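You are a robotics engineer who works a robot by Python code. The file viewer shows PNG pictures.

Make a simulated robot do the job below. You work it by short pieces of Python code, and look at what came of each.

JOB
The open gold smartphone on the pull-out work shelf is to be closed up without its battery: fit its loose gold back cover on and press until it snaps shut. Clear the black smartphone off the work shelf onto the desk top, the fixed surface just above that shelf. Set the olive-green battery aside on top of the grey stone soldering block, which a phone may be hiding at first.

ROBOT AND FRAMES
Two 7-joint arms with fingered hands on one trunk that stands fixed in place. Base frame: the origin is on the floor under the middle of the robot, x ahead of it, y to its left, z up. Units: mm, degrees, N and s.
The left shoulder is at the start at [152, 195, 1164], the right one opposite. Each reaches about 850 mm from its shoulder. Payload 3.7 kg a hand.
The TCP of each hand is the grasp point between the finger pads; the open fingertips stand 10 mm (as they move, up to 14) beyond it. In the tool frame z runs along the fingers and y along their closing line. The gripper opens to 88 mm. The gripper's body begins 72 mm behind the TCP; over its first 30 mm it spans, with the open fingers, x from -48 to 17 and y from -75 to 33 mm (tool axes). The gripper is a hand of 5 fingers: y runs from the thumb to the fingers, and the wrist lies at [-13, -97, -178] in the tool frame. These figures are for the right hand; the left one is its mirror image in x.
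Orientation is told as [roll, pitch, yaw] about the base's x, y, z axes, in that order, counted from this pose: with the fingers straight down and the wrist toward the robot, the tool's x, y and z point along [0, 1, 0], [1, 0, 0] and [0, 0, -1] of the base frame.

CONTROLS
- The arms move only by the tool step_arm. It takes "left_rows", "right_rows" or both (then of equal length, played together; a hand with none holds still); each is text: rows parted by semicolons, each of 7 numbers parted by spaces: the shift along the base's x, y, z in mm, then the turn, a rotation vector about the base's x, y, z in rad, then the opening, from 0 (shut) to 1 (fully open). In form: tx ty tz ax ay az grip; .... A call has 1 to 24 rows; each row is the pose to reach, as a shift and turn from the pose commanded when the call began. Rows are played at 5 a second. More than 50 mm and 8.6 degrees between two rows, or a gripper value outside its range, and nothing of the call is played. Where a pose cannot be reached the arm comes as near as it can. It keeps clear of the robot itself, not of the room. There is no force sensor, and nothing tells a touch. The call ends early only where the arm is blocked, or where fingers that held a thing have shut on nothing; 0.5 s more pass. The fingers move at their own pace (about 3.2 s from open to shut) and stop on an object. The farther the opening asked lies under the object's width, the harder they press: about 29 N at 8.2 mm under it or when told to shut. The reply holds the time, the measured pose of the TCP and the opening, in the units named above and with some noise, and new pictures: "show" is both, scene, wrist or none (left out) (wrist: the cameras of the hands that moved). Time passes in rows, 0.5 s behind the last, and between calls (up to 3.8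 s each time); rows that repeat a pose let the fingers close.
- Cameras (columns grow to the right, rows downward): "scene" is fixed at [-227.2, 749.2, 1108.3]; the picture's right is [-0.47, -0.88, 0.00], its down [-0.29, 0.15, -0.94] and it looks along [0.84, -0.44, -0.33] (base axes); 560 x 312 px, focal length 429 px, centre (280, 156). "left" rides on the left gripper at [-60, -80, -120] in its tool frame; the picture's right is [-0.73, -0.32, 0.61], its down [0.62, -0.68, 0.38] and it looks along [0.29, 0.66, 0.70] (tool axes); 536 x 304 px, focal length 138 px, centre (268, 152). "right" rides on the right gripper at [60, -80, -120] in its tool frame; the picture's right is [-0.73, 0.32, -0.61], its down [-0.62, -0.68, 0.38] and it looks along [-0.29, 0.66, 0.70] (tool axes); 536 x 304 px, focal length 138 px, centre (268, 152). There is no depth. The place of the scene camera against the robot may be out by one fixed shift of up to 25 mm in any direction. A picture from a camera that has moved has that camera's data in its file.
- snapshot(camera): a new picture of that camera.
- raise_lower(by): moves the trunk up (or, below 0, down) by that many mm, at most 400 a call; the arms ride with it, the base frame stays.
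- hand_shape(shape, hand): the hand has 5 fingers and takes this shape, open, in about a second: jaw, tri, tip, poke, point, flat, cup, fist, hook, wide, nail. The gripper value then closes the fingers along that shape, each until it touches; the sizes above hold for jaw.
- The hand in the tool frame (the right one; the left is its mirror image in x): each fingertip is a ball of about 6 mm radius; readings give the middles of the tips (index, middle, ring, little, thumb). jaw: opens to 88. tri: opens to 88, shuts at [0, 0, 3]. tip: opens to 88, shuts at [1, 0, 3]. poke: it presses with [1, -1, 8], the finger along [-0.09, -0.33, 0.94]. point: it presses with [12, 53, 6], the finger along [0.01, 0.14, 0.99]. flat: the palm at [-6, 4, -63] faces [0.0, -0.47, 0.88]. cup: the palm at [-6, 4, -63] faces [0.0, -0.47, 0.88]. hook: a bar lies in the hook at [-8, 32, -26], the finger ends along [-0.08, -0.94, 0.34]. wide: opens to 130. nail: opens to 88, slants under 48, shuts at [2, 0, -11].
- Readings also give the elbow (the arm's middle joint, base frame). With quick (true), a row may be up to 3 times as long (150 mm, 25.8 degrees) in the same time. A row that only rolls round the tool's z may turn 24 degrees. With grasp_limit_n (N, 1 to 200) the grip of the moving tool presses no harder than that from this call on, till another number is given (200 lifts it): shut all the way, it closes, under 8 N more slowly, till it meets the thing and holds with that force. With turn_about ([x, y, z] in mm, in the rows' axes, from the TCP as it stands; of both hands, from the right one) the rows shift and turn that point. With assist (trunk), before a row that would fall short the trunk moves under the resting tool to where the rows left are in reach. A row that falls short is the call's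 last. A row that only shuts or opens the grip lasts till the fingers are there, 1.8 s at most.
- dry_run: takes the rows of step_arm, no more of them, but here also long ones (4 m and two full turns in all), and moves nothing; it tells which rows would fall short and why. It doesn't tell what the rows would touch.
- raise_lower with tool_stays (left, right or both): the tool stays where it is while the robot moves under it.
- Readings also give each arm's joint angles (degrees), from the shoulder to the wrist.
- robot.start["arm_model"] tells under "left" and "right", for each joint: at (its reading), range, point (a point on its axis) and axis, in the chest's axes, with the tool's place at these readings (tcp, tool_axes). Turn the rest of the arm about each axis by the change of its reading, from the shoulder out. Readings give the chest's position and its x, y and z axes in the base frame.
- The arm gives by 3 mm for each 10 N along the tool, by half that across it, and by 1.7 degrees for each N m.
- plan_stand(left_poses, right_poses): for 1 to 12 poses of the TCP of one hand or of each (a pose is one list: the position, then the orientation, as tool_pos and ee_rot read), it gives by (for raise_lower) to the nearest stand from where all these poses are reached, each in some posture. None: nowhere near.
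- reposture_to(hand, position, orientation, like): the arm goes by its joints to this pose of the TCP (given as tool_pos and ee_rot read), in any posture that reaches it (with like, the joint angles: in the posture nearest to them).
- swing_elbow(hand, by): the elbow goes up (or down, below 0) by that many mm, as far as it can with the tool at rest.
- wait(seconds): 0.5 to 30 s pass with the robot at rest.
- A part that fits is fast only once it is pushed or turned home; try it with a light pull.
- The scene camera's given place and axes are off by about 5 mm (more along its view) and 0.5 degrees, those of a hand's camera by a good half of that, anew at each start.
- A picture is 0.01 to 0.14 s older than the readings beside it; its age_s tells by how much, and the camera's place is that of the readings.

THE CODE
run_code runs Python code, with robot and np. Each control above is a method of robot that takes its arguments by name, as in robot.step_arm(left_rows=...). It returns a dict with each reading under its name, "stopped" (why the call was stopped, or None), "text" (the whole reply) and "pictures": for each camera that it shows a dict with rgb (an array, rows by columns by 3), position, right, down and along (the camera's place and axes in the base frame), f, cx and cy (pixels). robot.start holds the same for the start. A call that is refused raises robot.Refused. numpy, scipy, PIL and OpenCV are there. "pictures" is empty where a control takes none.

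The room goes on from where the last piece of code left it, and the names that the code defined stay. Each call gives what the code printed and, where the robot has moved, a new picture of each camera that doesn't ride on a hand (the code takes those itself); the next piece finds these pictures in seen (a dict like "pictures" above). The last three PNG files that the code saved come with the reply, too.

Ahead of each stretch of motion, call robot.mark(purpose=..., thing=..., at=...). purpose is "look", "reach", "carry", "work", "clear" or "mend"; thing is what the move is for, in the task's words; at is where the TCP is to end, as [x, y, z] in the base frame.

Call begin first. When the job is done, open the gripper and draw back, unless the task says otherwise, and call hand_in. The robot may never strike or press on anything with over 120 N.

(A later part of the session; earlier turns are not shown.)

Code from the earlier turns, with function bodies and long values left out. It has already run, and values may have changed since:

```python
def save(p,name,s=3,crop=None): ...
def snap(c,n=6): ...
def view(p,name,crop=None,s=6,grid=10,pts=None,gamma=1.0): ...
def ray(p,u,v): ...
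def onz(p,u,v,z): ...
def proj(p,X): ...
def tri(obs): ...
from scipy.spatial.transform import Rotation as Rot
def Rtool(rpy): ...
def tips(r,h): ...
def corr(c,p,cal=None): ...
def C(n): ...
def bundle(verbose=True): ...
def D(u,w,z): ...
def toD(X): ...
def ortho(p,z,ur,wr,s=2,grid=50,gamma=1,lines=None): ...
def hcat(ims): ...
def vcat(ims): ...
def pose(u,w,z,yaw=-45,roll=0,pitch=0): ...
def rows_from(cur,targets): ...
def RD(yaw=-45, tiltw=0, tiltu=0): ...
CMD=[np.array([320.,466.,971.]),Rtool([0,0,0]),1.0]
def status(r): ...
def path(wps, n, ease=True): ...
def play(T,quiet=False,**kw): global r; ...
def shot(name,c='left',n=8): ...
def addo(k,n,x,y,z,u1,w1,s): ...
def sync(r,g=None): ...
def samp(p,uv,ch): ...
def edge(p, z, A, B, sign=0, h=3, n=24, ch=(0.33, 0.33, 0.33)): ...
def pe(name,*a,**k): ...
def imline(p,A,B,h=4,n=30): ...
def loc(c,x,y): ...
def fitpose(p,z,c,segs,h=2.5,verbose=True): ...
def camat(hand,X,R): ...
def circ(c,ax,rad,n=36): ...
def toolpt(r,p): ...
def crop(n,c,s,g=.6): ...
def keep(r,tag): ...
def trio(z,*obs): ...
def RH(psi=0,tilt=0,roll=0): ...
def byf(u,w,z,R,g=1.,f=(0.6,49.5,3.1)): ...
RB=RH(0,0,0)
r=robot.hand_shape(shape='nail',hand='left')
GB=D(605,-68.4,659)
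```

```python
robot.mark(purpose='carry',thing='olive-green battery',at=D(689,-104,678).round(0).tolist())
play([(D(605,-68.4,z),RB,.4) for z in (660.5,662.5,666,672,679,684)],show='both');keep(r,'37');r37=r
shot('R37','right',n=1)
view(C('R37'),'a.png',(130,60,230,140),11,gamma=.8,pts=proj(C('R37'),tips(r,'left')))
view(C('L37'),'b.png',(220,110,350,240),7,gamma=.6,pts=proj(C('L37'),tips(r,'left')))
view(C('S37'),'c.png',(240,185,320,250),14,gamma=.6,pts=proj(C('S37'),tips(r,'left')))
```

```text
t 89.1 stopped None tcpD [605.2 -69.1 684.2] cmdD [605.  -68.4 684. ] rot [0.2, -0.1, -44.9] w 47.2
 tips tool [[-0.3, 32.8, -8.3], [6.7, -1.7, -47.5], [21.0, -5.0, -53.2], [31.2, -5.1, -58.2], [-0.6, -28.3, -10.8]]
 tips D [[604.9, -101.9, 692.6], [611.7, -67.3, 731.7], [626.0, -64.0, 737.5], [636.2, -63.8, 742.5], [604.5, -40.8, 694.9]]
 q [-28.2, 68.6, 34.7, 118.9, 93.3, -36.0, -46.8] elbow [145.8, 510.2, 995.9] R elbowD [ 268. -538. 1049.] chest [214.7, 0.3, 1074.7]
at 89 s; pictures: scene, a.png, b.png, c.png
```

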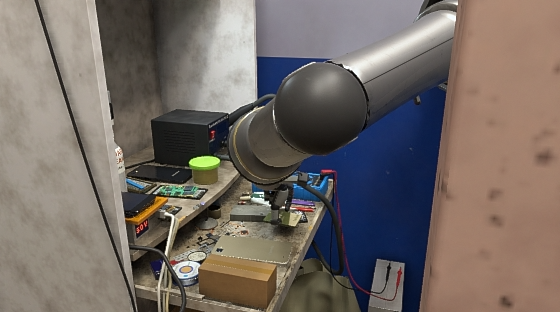

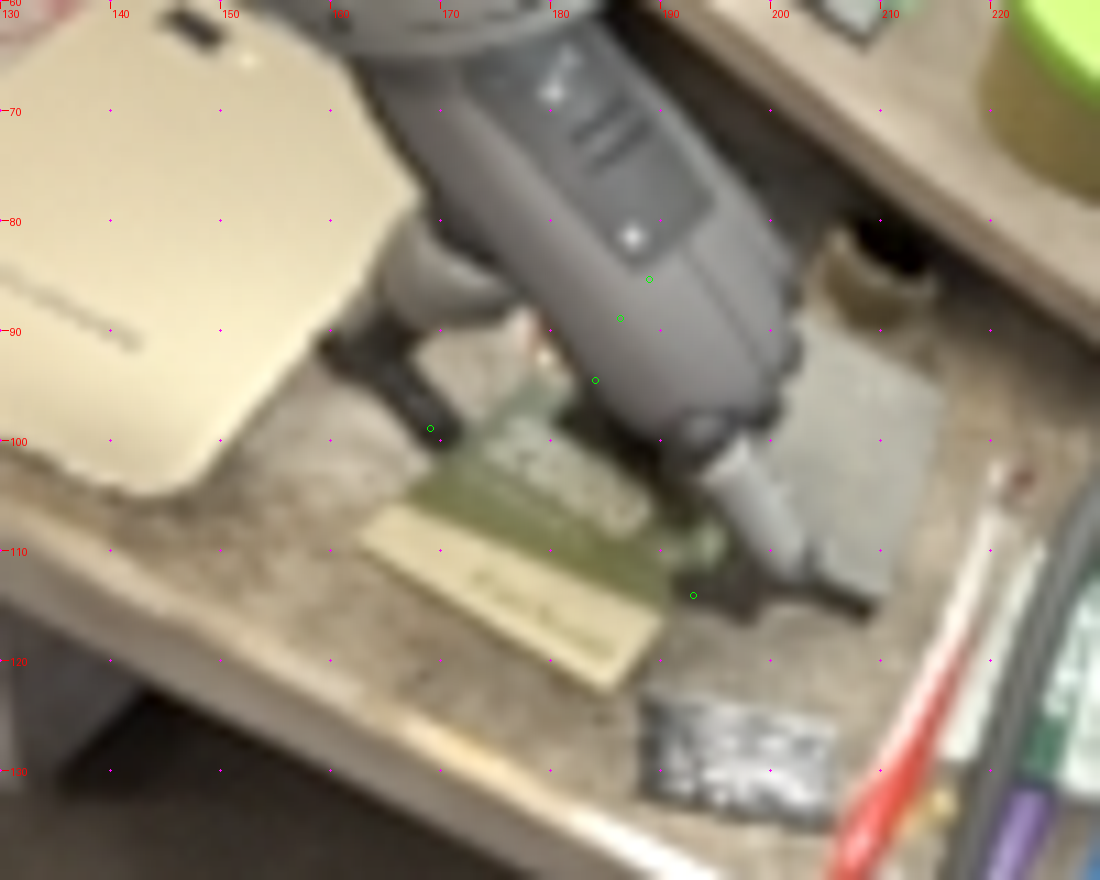

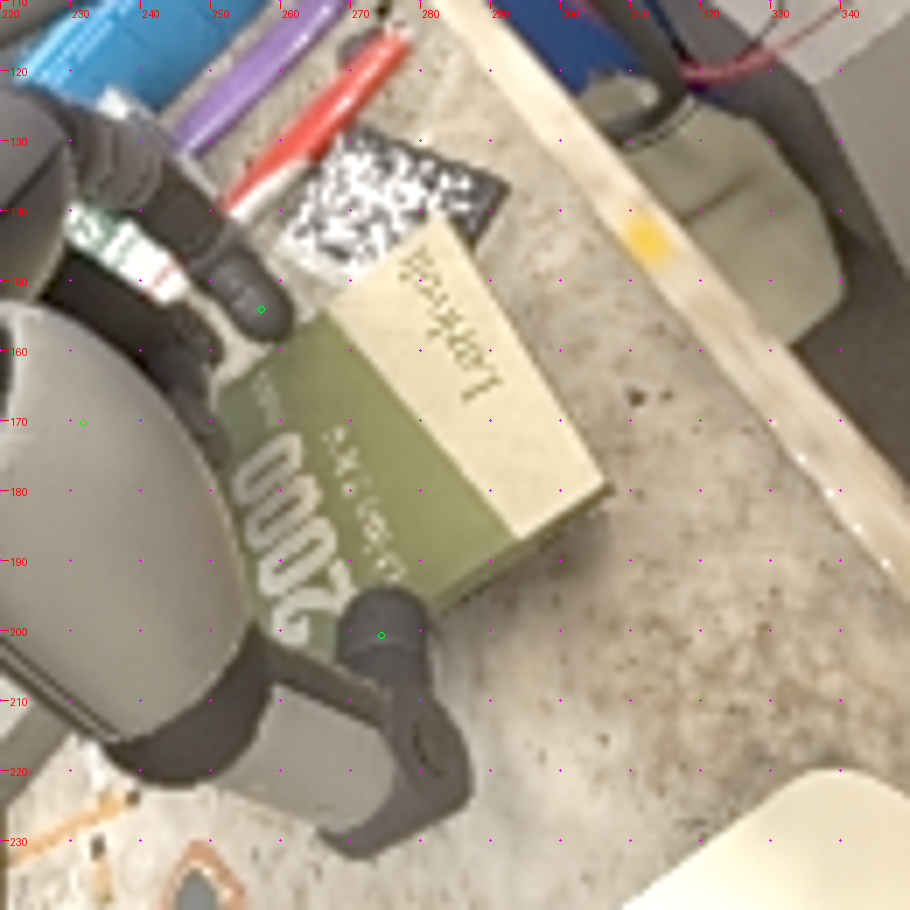

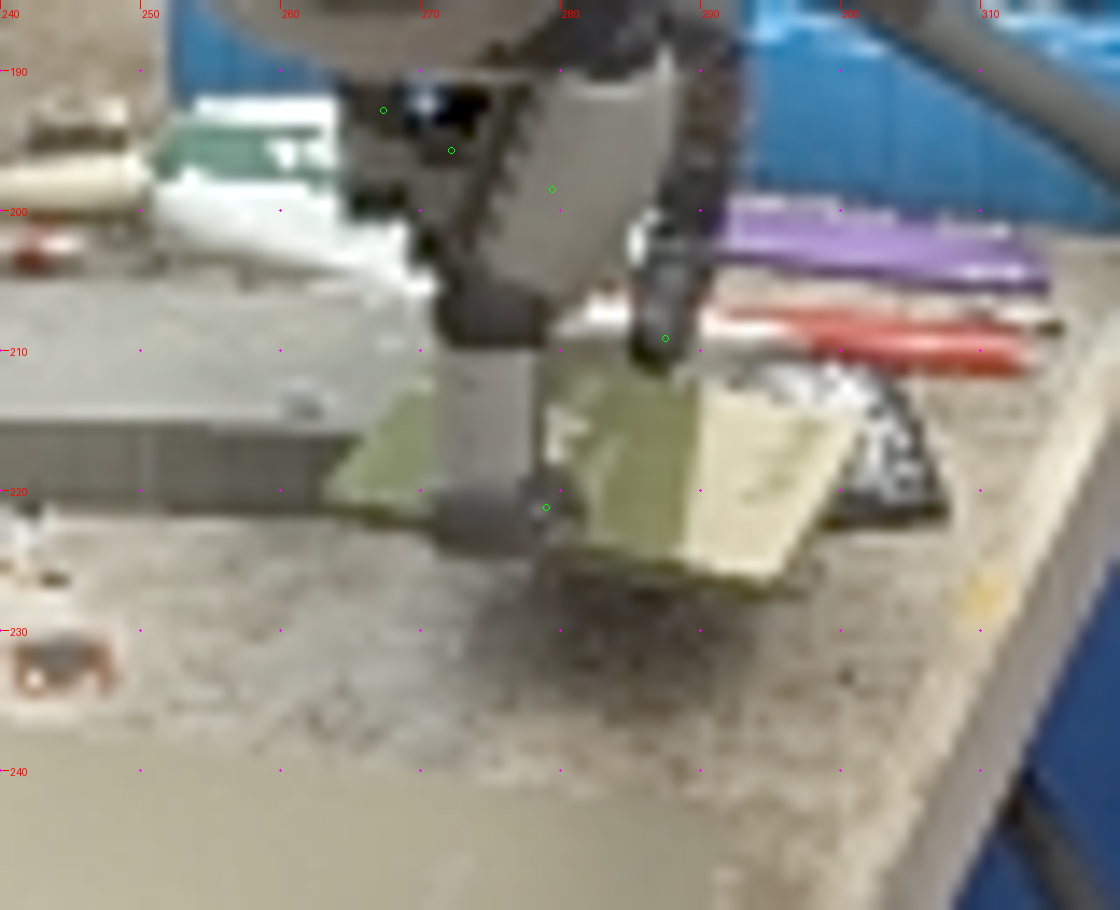

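```python
RK=RH(11,0,0);PB=D(682,-101.8,677.2)
play(path([(D(630,-80,688),RH(3.5,0,0),.4),(D(672,-98,687),RH(10,0,0),.4),(D(682,-101.8,682),RK,.4),(PB,RK,.4)],10),show='both');keep(r,'38');r38=r
shot('R38','right',n=1)
view(C('R38'),'a.png',(150,50,250,130),11,gamma=.8,pts=proj(C('R38'),tips(r,'left')))
ortho(C('L38'),679.7,(620,760),(-170,-40),6,grid=10,gamma=.7,lines=[[(726,-74.5),(735,-116),(653,-134),(643,-93),(726,-74.5)]]).save('b.png')
view(C('S38'),'c.png',(220,175,300,240),14,gamma=.6,pts=proj(C('S38'),tips(r,'left')))
```

```text
t 91.3 stopped None tcpD [ 681.5 -102.7  678. ] cmdD [ 682.  -101.8  677.2] rot [0.0, 0.0, -34.1] w 47.3
 tips tool [[-0.3, 32.8, -8.3], [6.7, -1.7, -47.5], [21.0, -5.0, -53.2], [31.2, -5.1, -58.2], [0.2, -29.5, -10.3]]
 tips D [[687.4, -134.9, 686.3], [687.8, -99.7, 725.5], [701.2, -93.8, 731.2], [711.2, -91.8, 736.2], [676.1, -73.7, 688.3]]
 q [-20.1, 85.8, 22.2, 107.1, 100.1, -22.5, -35.4] elbow [234.2, 527.7, 1035.9] R elbowD [ 268. -538. 1049.] chest [214.7, 0.2, 1074.8]
at 91 s; pictures: scene, a.png, b.png, c.png
```

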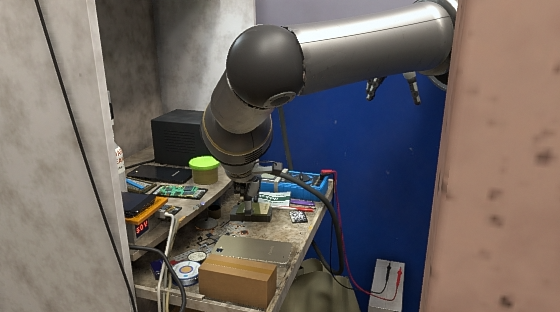

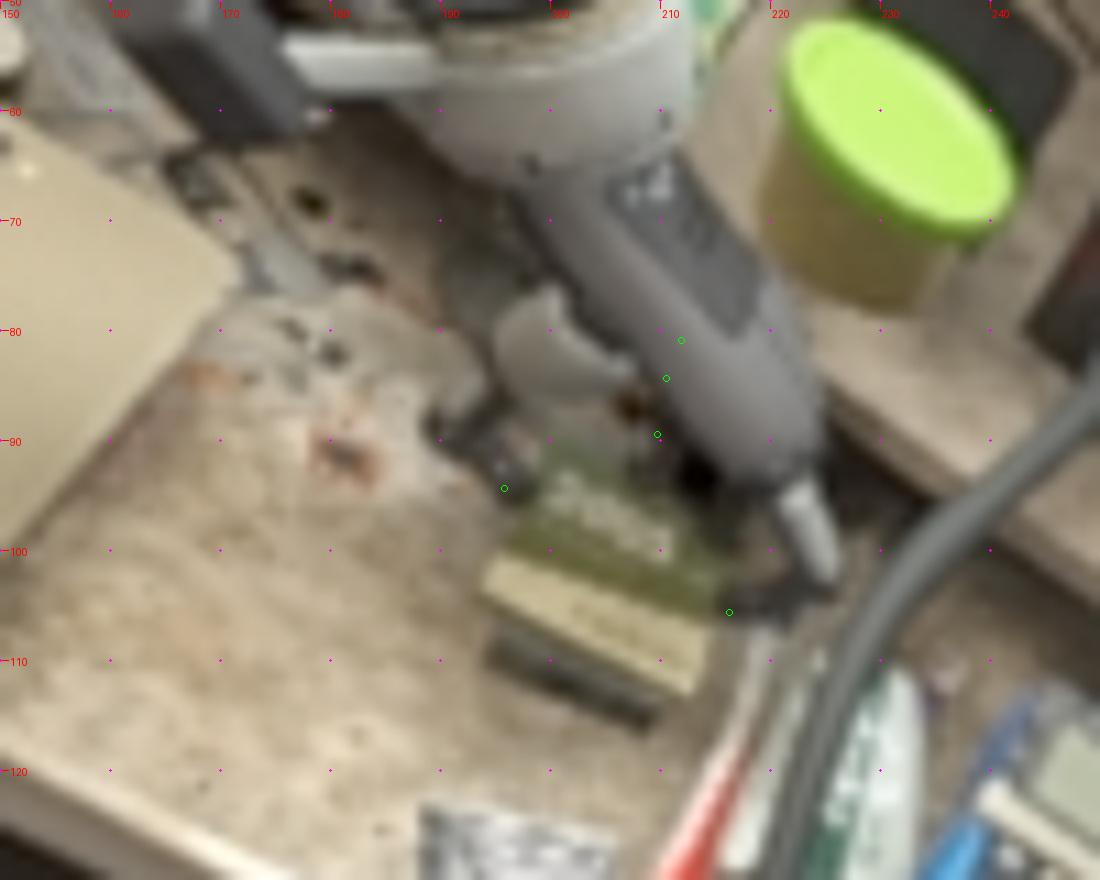

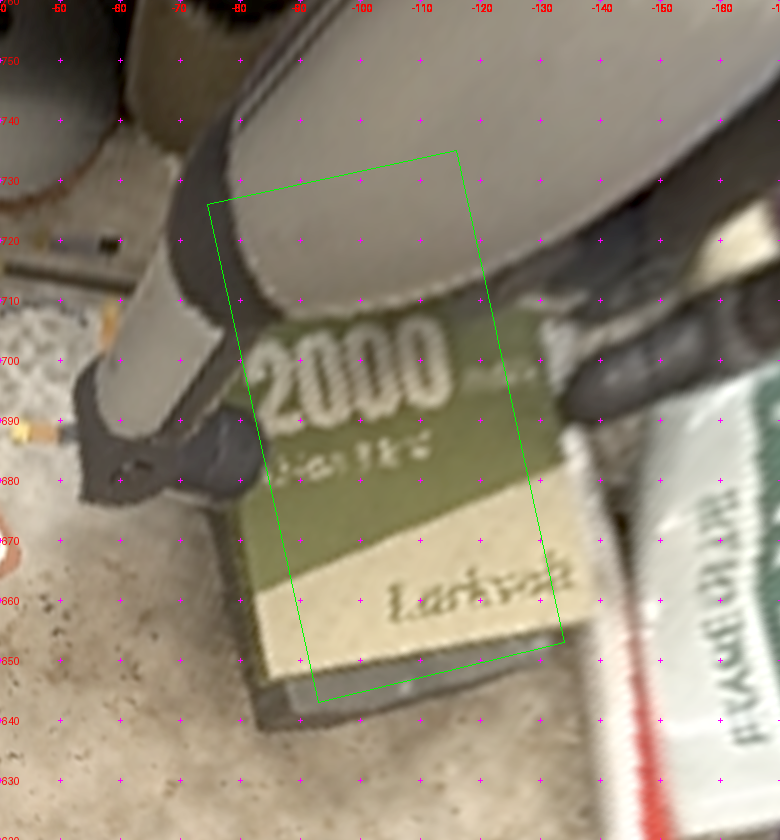

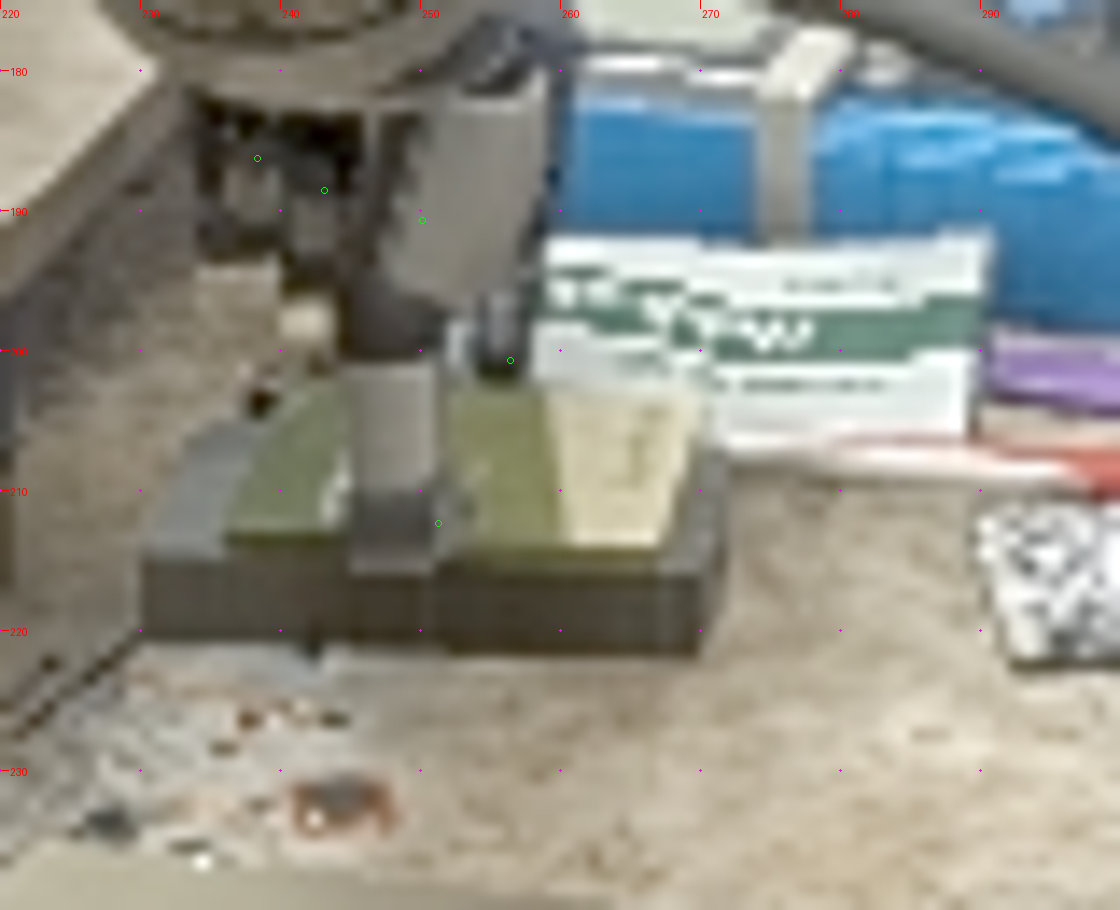

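```python
robot.mark(purpose='clear',thing='olive-green battery',at=D(630,-45,830).round(0).tolist())
T=[(PB,RK,.70)]*2
kp=list(CMD);CMD[:]=T[-1]
T+=path([(D(681.5,-101.5,697),RK,.70),(D(668,-88,730),RH(9,0,0),.8),(D(630,-45,830),RH(5,0,0),1)],9);CMD[:]=kp
d=robot.dry_run(left_rows=rows_from(CMD,T));print(d['text'][:100]);assert 'every row' in d['text']
play(T);r39=r
shot('L39',n=4);shot('S39','scene',n=4);shot('R39','right',n=4)
view(C('R39'),'a.png',(50,0,290,160),6,grid=0,gamma=.8)
view(C('L39'),'b.png',(170,70,400,304),5,grid=0,gamma=.8)
vcat([crop(n,(110,140,345,312),5,.75) for n in ['S0','S39']]).save('c.png')
```

```text
every row is in reach
left fingertips at the last pose, as now bent (base frame): [[502.0, 393.0, 83
t 94.8 stopped None tcpD [629.9 -45.  831.3] cmdD [630. -45. 830.] rot [0.1, 0.0, -39.9] w 80.1
 tips tool [[0.3, 48.5, 2.0], [7.1, -2.4, -39.9], [21.1, -5.7, -47.3], [31.2, -6.7, -52.0], [-0.4, -49.7, 1.7]]
 tips D [[634.5, -93.3, 829.3], [636.7, -42.0, 871.2], [650.3, -37.4, 878.6], [660.3, -35.5, 883.4], [625.1, 4.5, 829.6]]
 q [-25.0, 58.9, 63.9, 125.7, 98.6, -65.1, -36.6] elbow [104.1, 493.3, 985.5] R elbowD [ 264. -534. 1052.] chest [214.9, 0.4, 1075.4]
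at 95 s; pictures: scene, a.png, b.png, c.png
```

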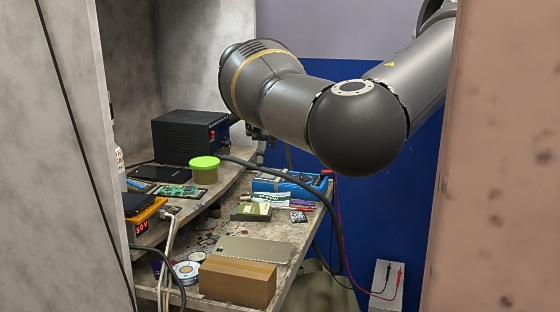

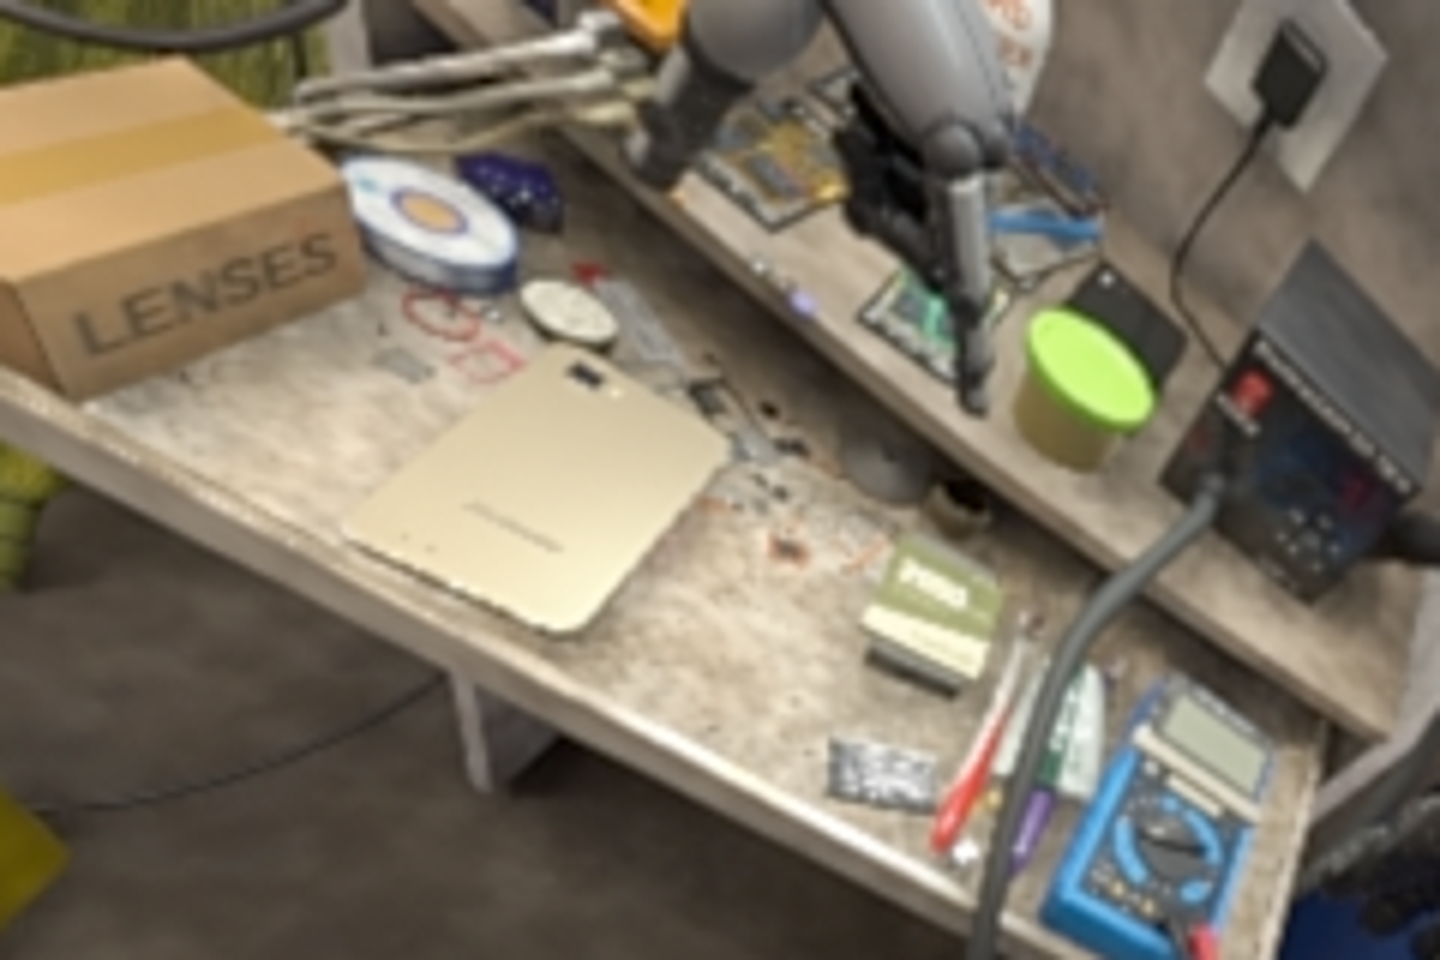

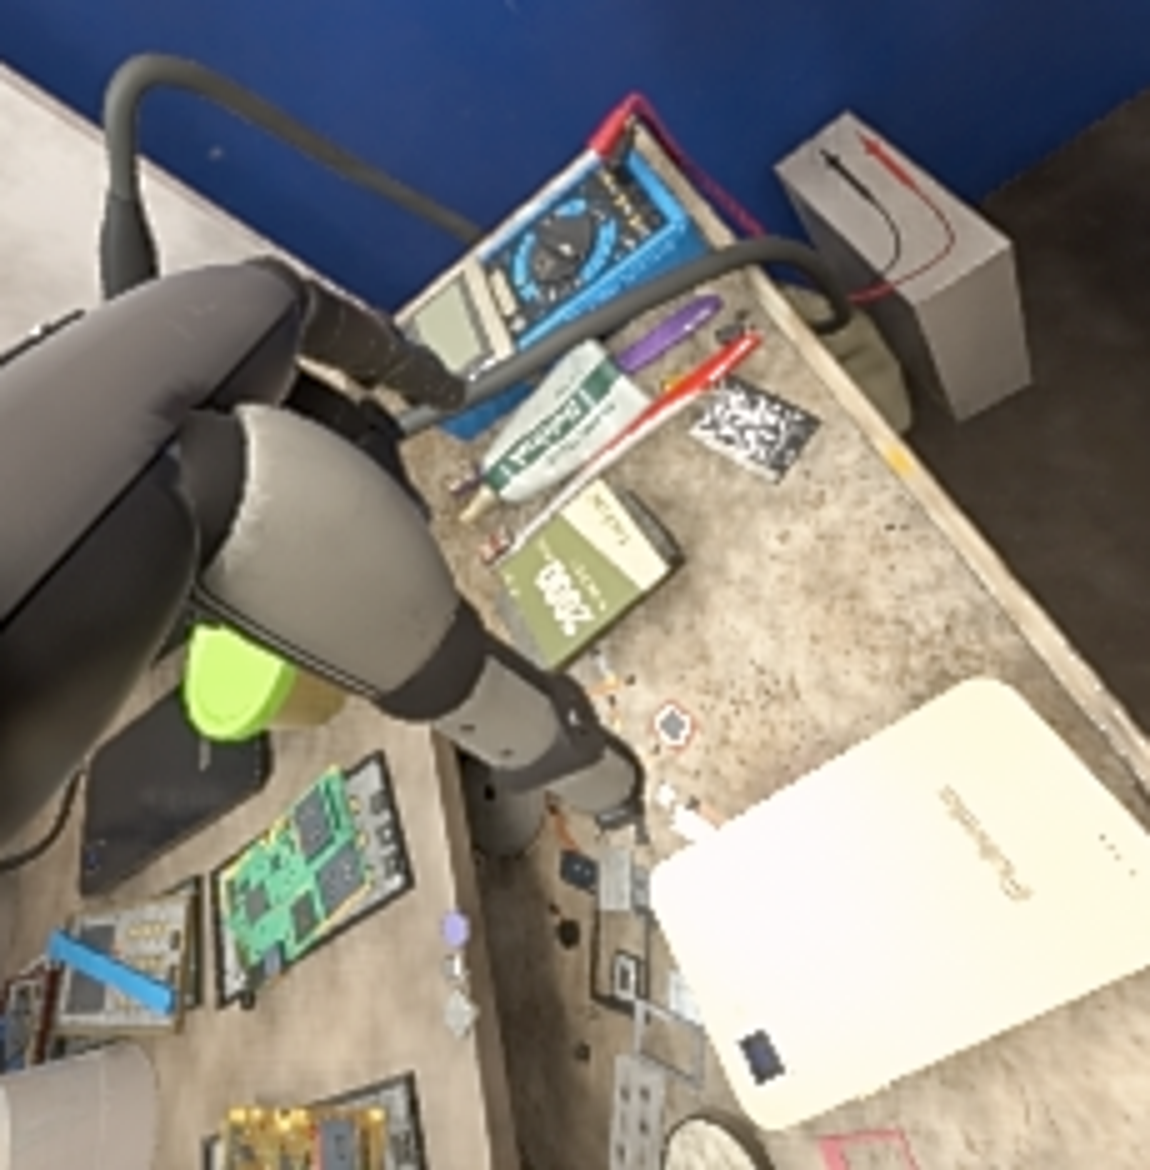

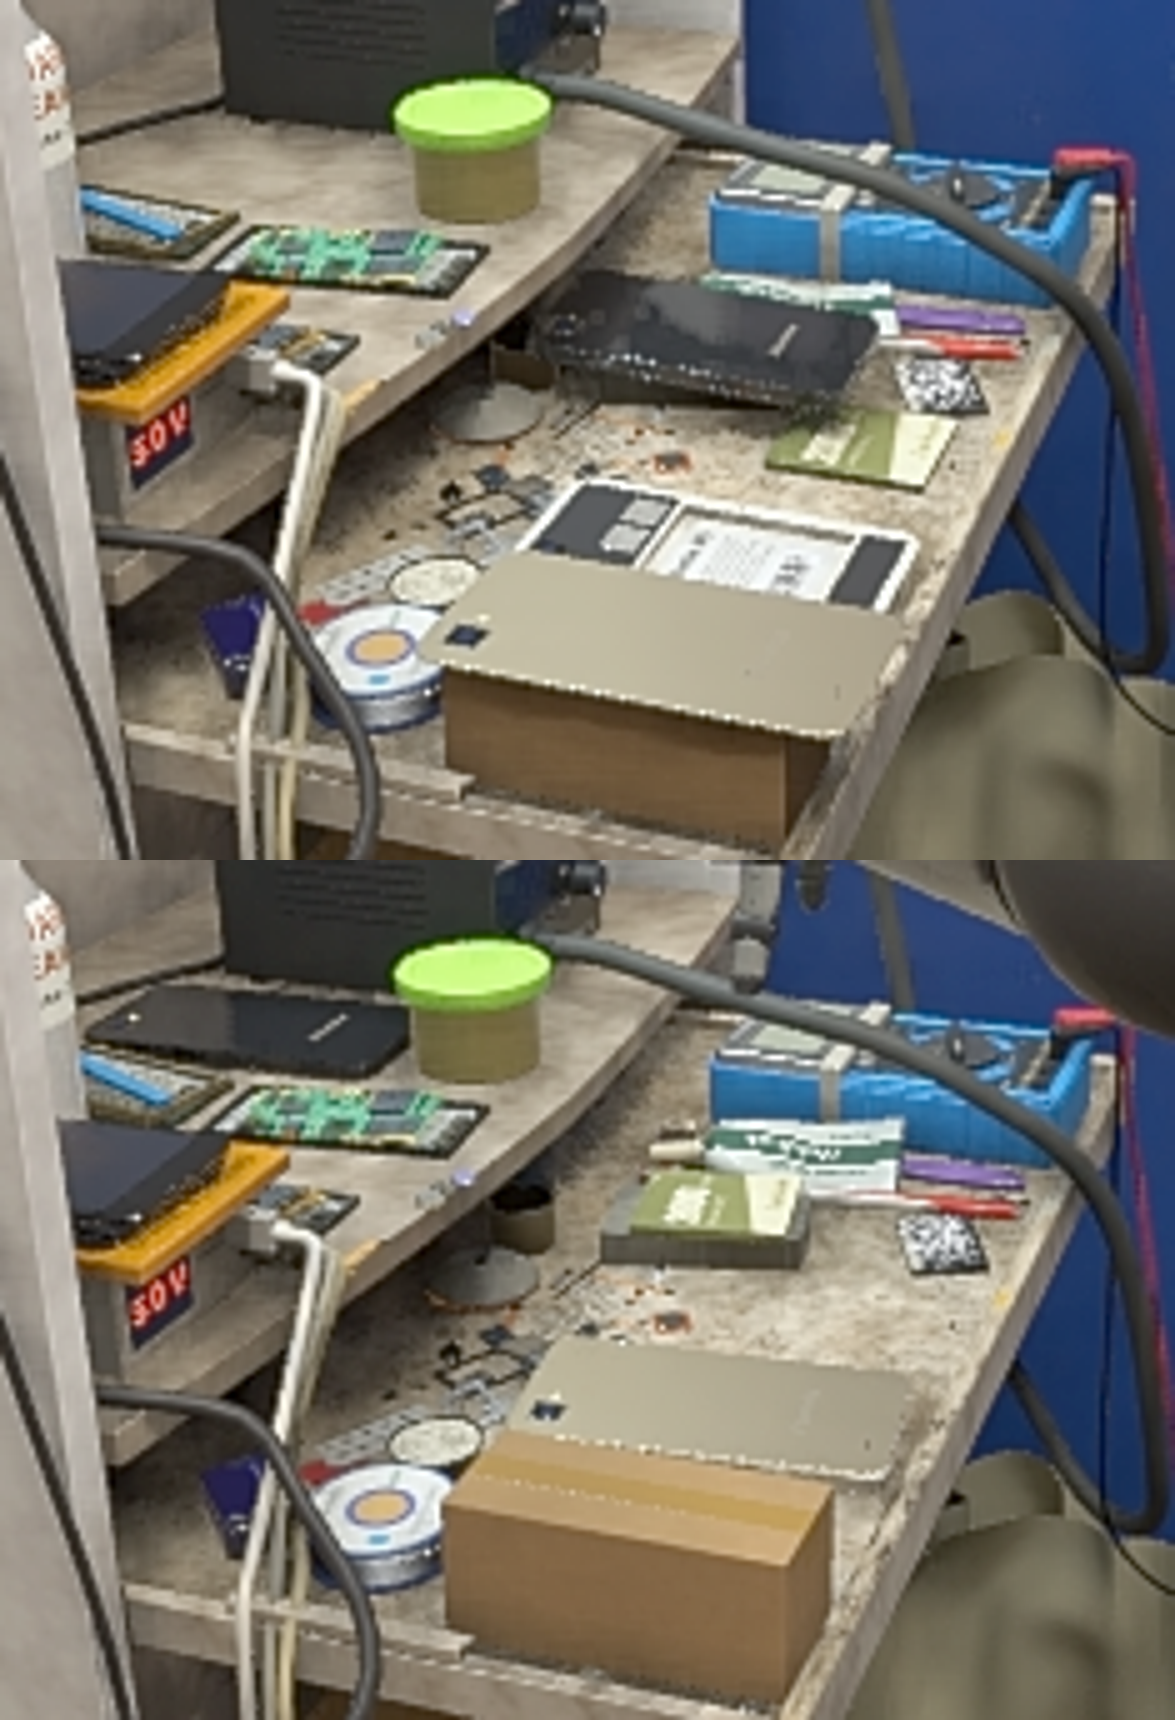

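```python
def t3(*o):
    X,e=tri([(C(n),u,v) for n,u,v in o]);print('  ',toD(X).round(1),[q.tolist() for q in e]);return toD(X)
o19=lambda u,w:('L19',*proj(C('L19'),D(u,w,690)))
bR=t3(('S0',288.5,196.7),('R0',130.7,121.9),o19(631,-183),('L18',263,115))
bL=t3(('S0',289.5,207.2),('R0',104,127.1),o19(616,-137))
aR=t3(('S31',290.9,191.5),('L39',289.4,137.6),('L26',268.6,100),('R25',232.5,132.7))
aL=t3(('S31',289.3,206.3),('L39',300.4,150.6),('L26',291.6,118),('R25',215.7,128.7))
bN=t3(('R0',92.8,83.2),('L0',300.3,127),('R18',213.7,115))
aN=t3(('S31',240,198.2),('L39',262.8,173.4))
def fr(L,R,N):
    y=(L-R)/np.linalg.norm(L-R);x=N-(L+R)/2;x-=y*(x@y);x/=np.linalg.norm(x);return np.stack([x,y,np.cross(x,y)],1)
Fb,Fa=fr(bL,bR,bN),fr(aL,aR,aN)
print('tail widths',np.linalg.norm(bL-bR),np.linalg.norm(aL-aR))
print('rpy',Rot.from_matrix(Fb).as_euler('xyz',degrees=True),Rot.from_matrix(Fa).as_euler('xyz',degrees=True),'turn',np.degrees(Rot.from_matrix(Fa@Fb.T).magnitude()))
print('shift',((aL+aR)/2+aN)/2-((bL+bR)/2+bN)/2)
hcat([crop('L18',(235,100,290,155),10,.9),crop('L32',(225,105,280,160),10,.9)]).save('a.png')
vcat([crop(n,(235,185,305,215),16,.9) for n in ['S0','S39']]).save('b.png')
```

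```text
[ 633.6 -204.7  672.5] [[-0.3, 0.1], [-0.2, 1.0], [-0.2, 0.2], [-0.9, -0.1]]
   [ 617.  -157.   669.2] [[-0.1, 0.2], [-0.4, 0.4], [-1.2, -0.4]]
   [ 630.  -215.5  681. ] [[0.0, 0.4], [-1.7, -0.3], [0.5, -0.6], [-0.9, 0.3]]
   [ 621.2 -168.9  666. ] [[-0.3, -0.0], [-0.0, 0.1], [-0.8, -0.5], [-0.4, 0.3]]
   [ 723.1 -139.   693.2] [[-1.5, 1.0], [-1.0, -0.3], [0.4, 0.5]]
   [ 744.3 -176.4  666.2] [[0.3, 0.2], [-0.3, 0.1]]
tail widths 50.60385360819866 49.74464795332253
rpy [ -3.824 -12.083  20.099] [-17.596   4.071   9.451] turn 24.12515053473863
shift [ 10.766 -24.342 -12.175]
at 95 s; pictures: a.png, b.png
```

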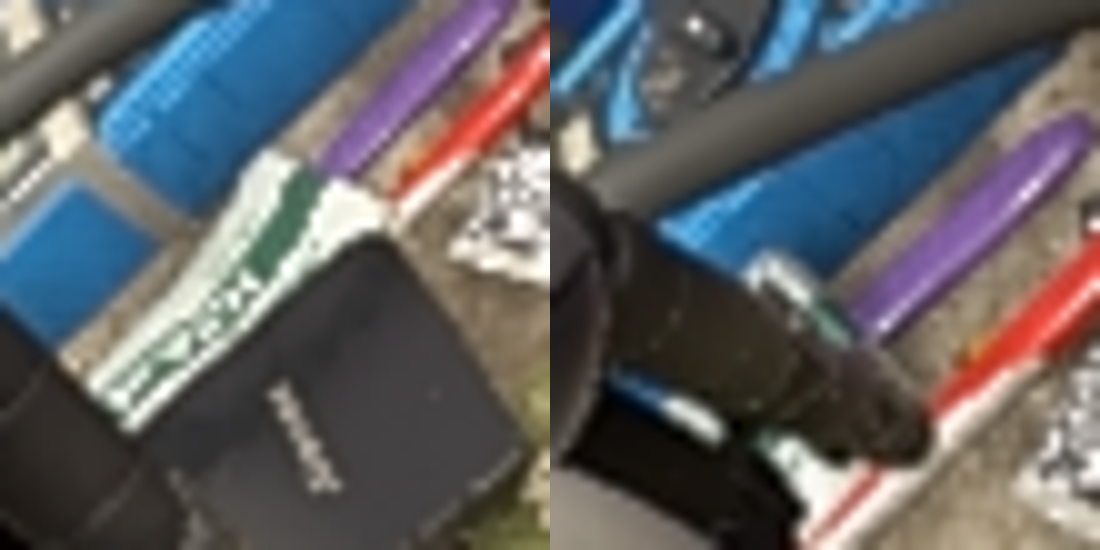

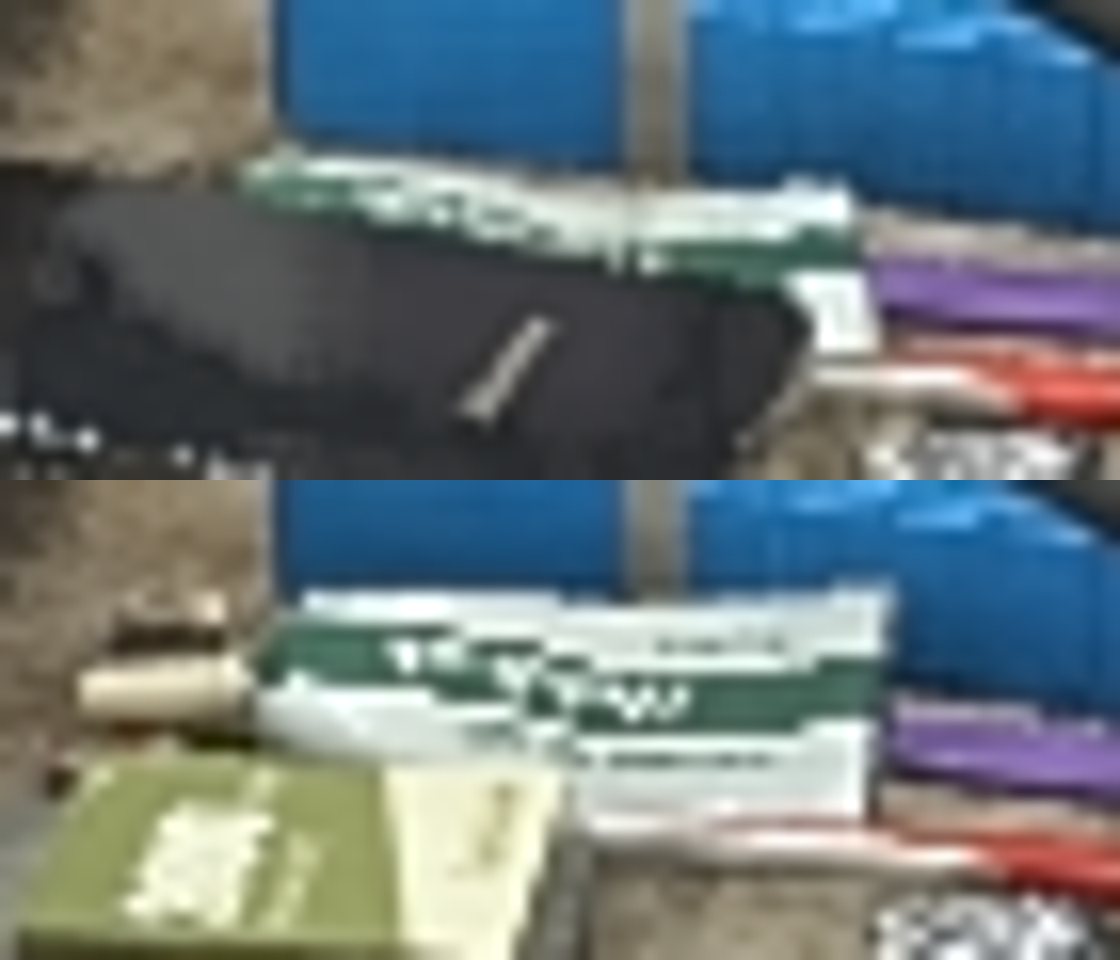

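Request:
hand_in()

```text
Handed in.
```

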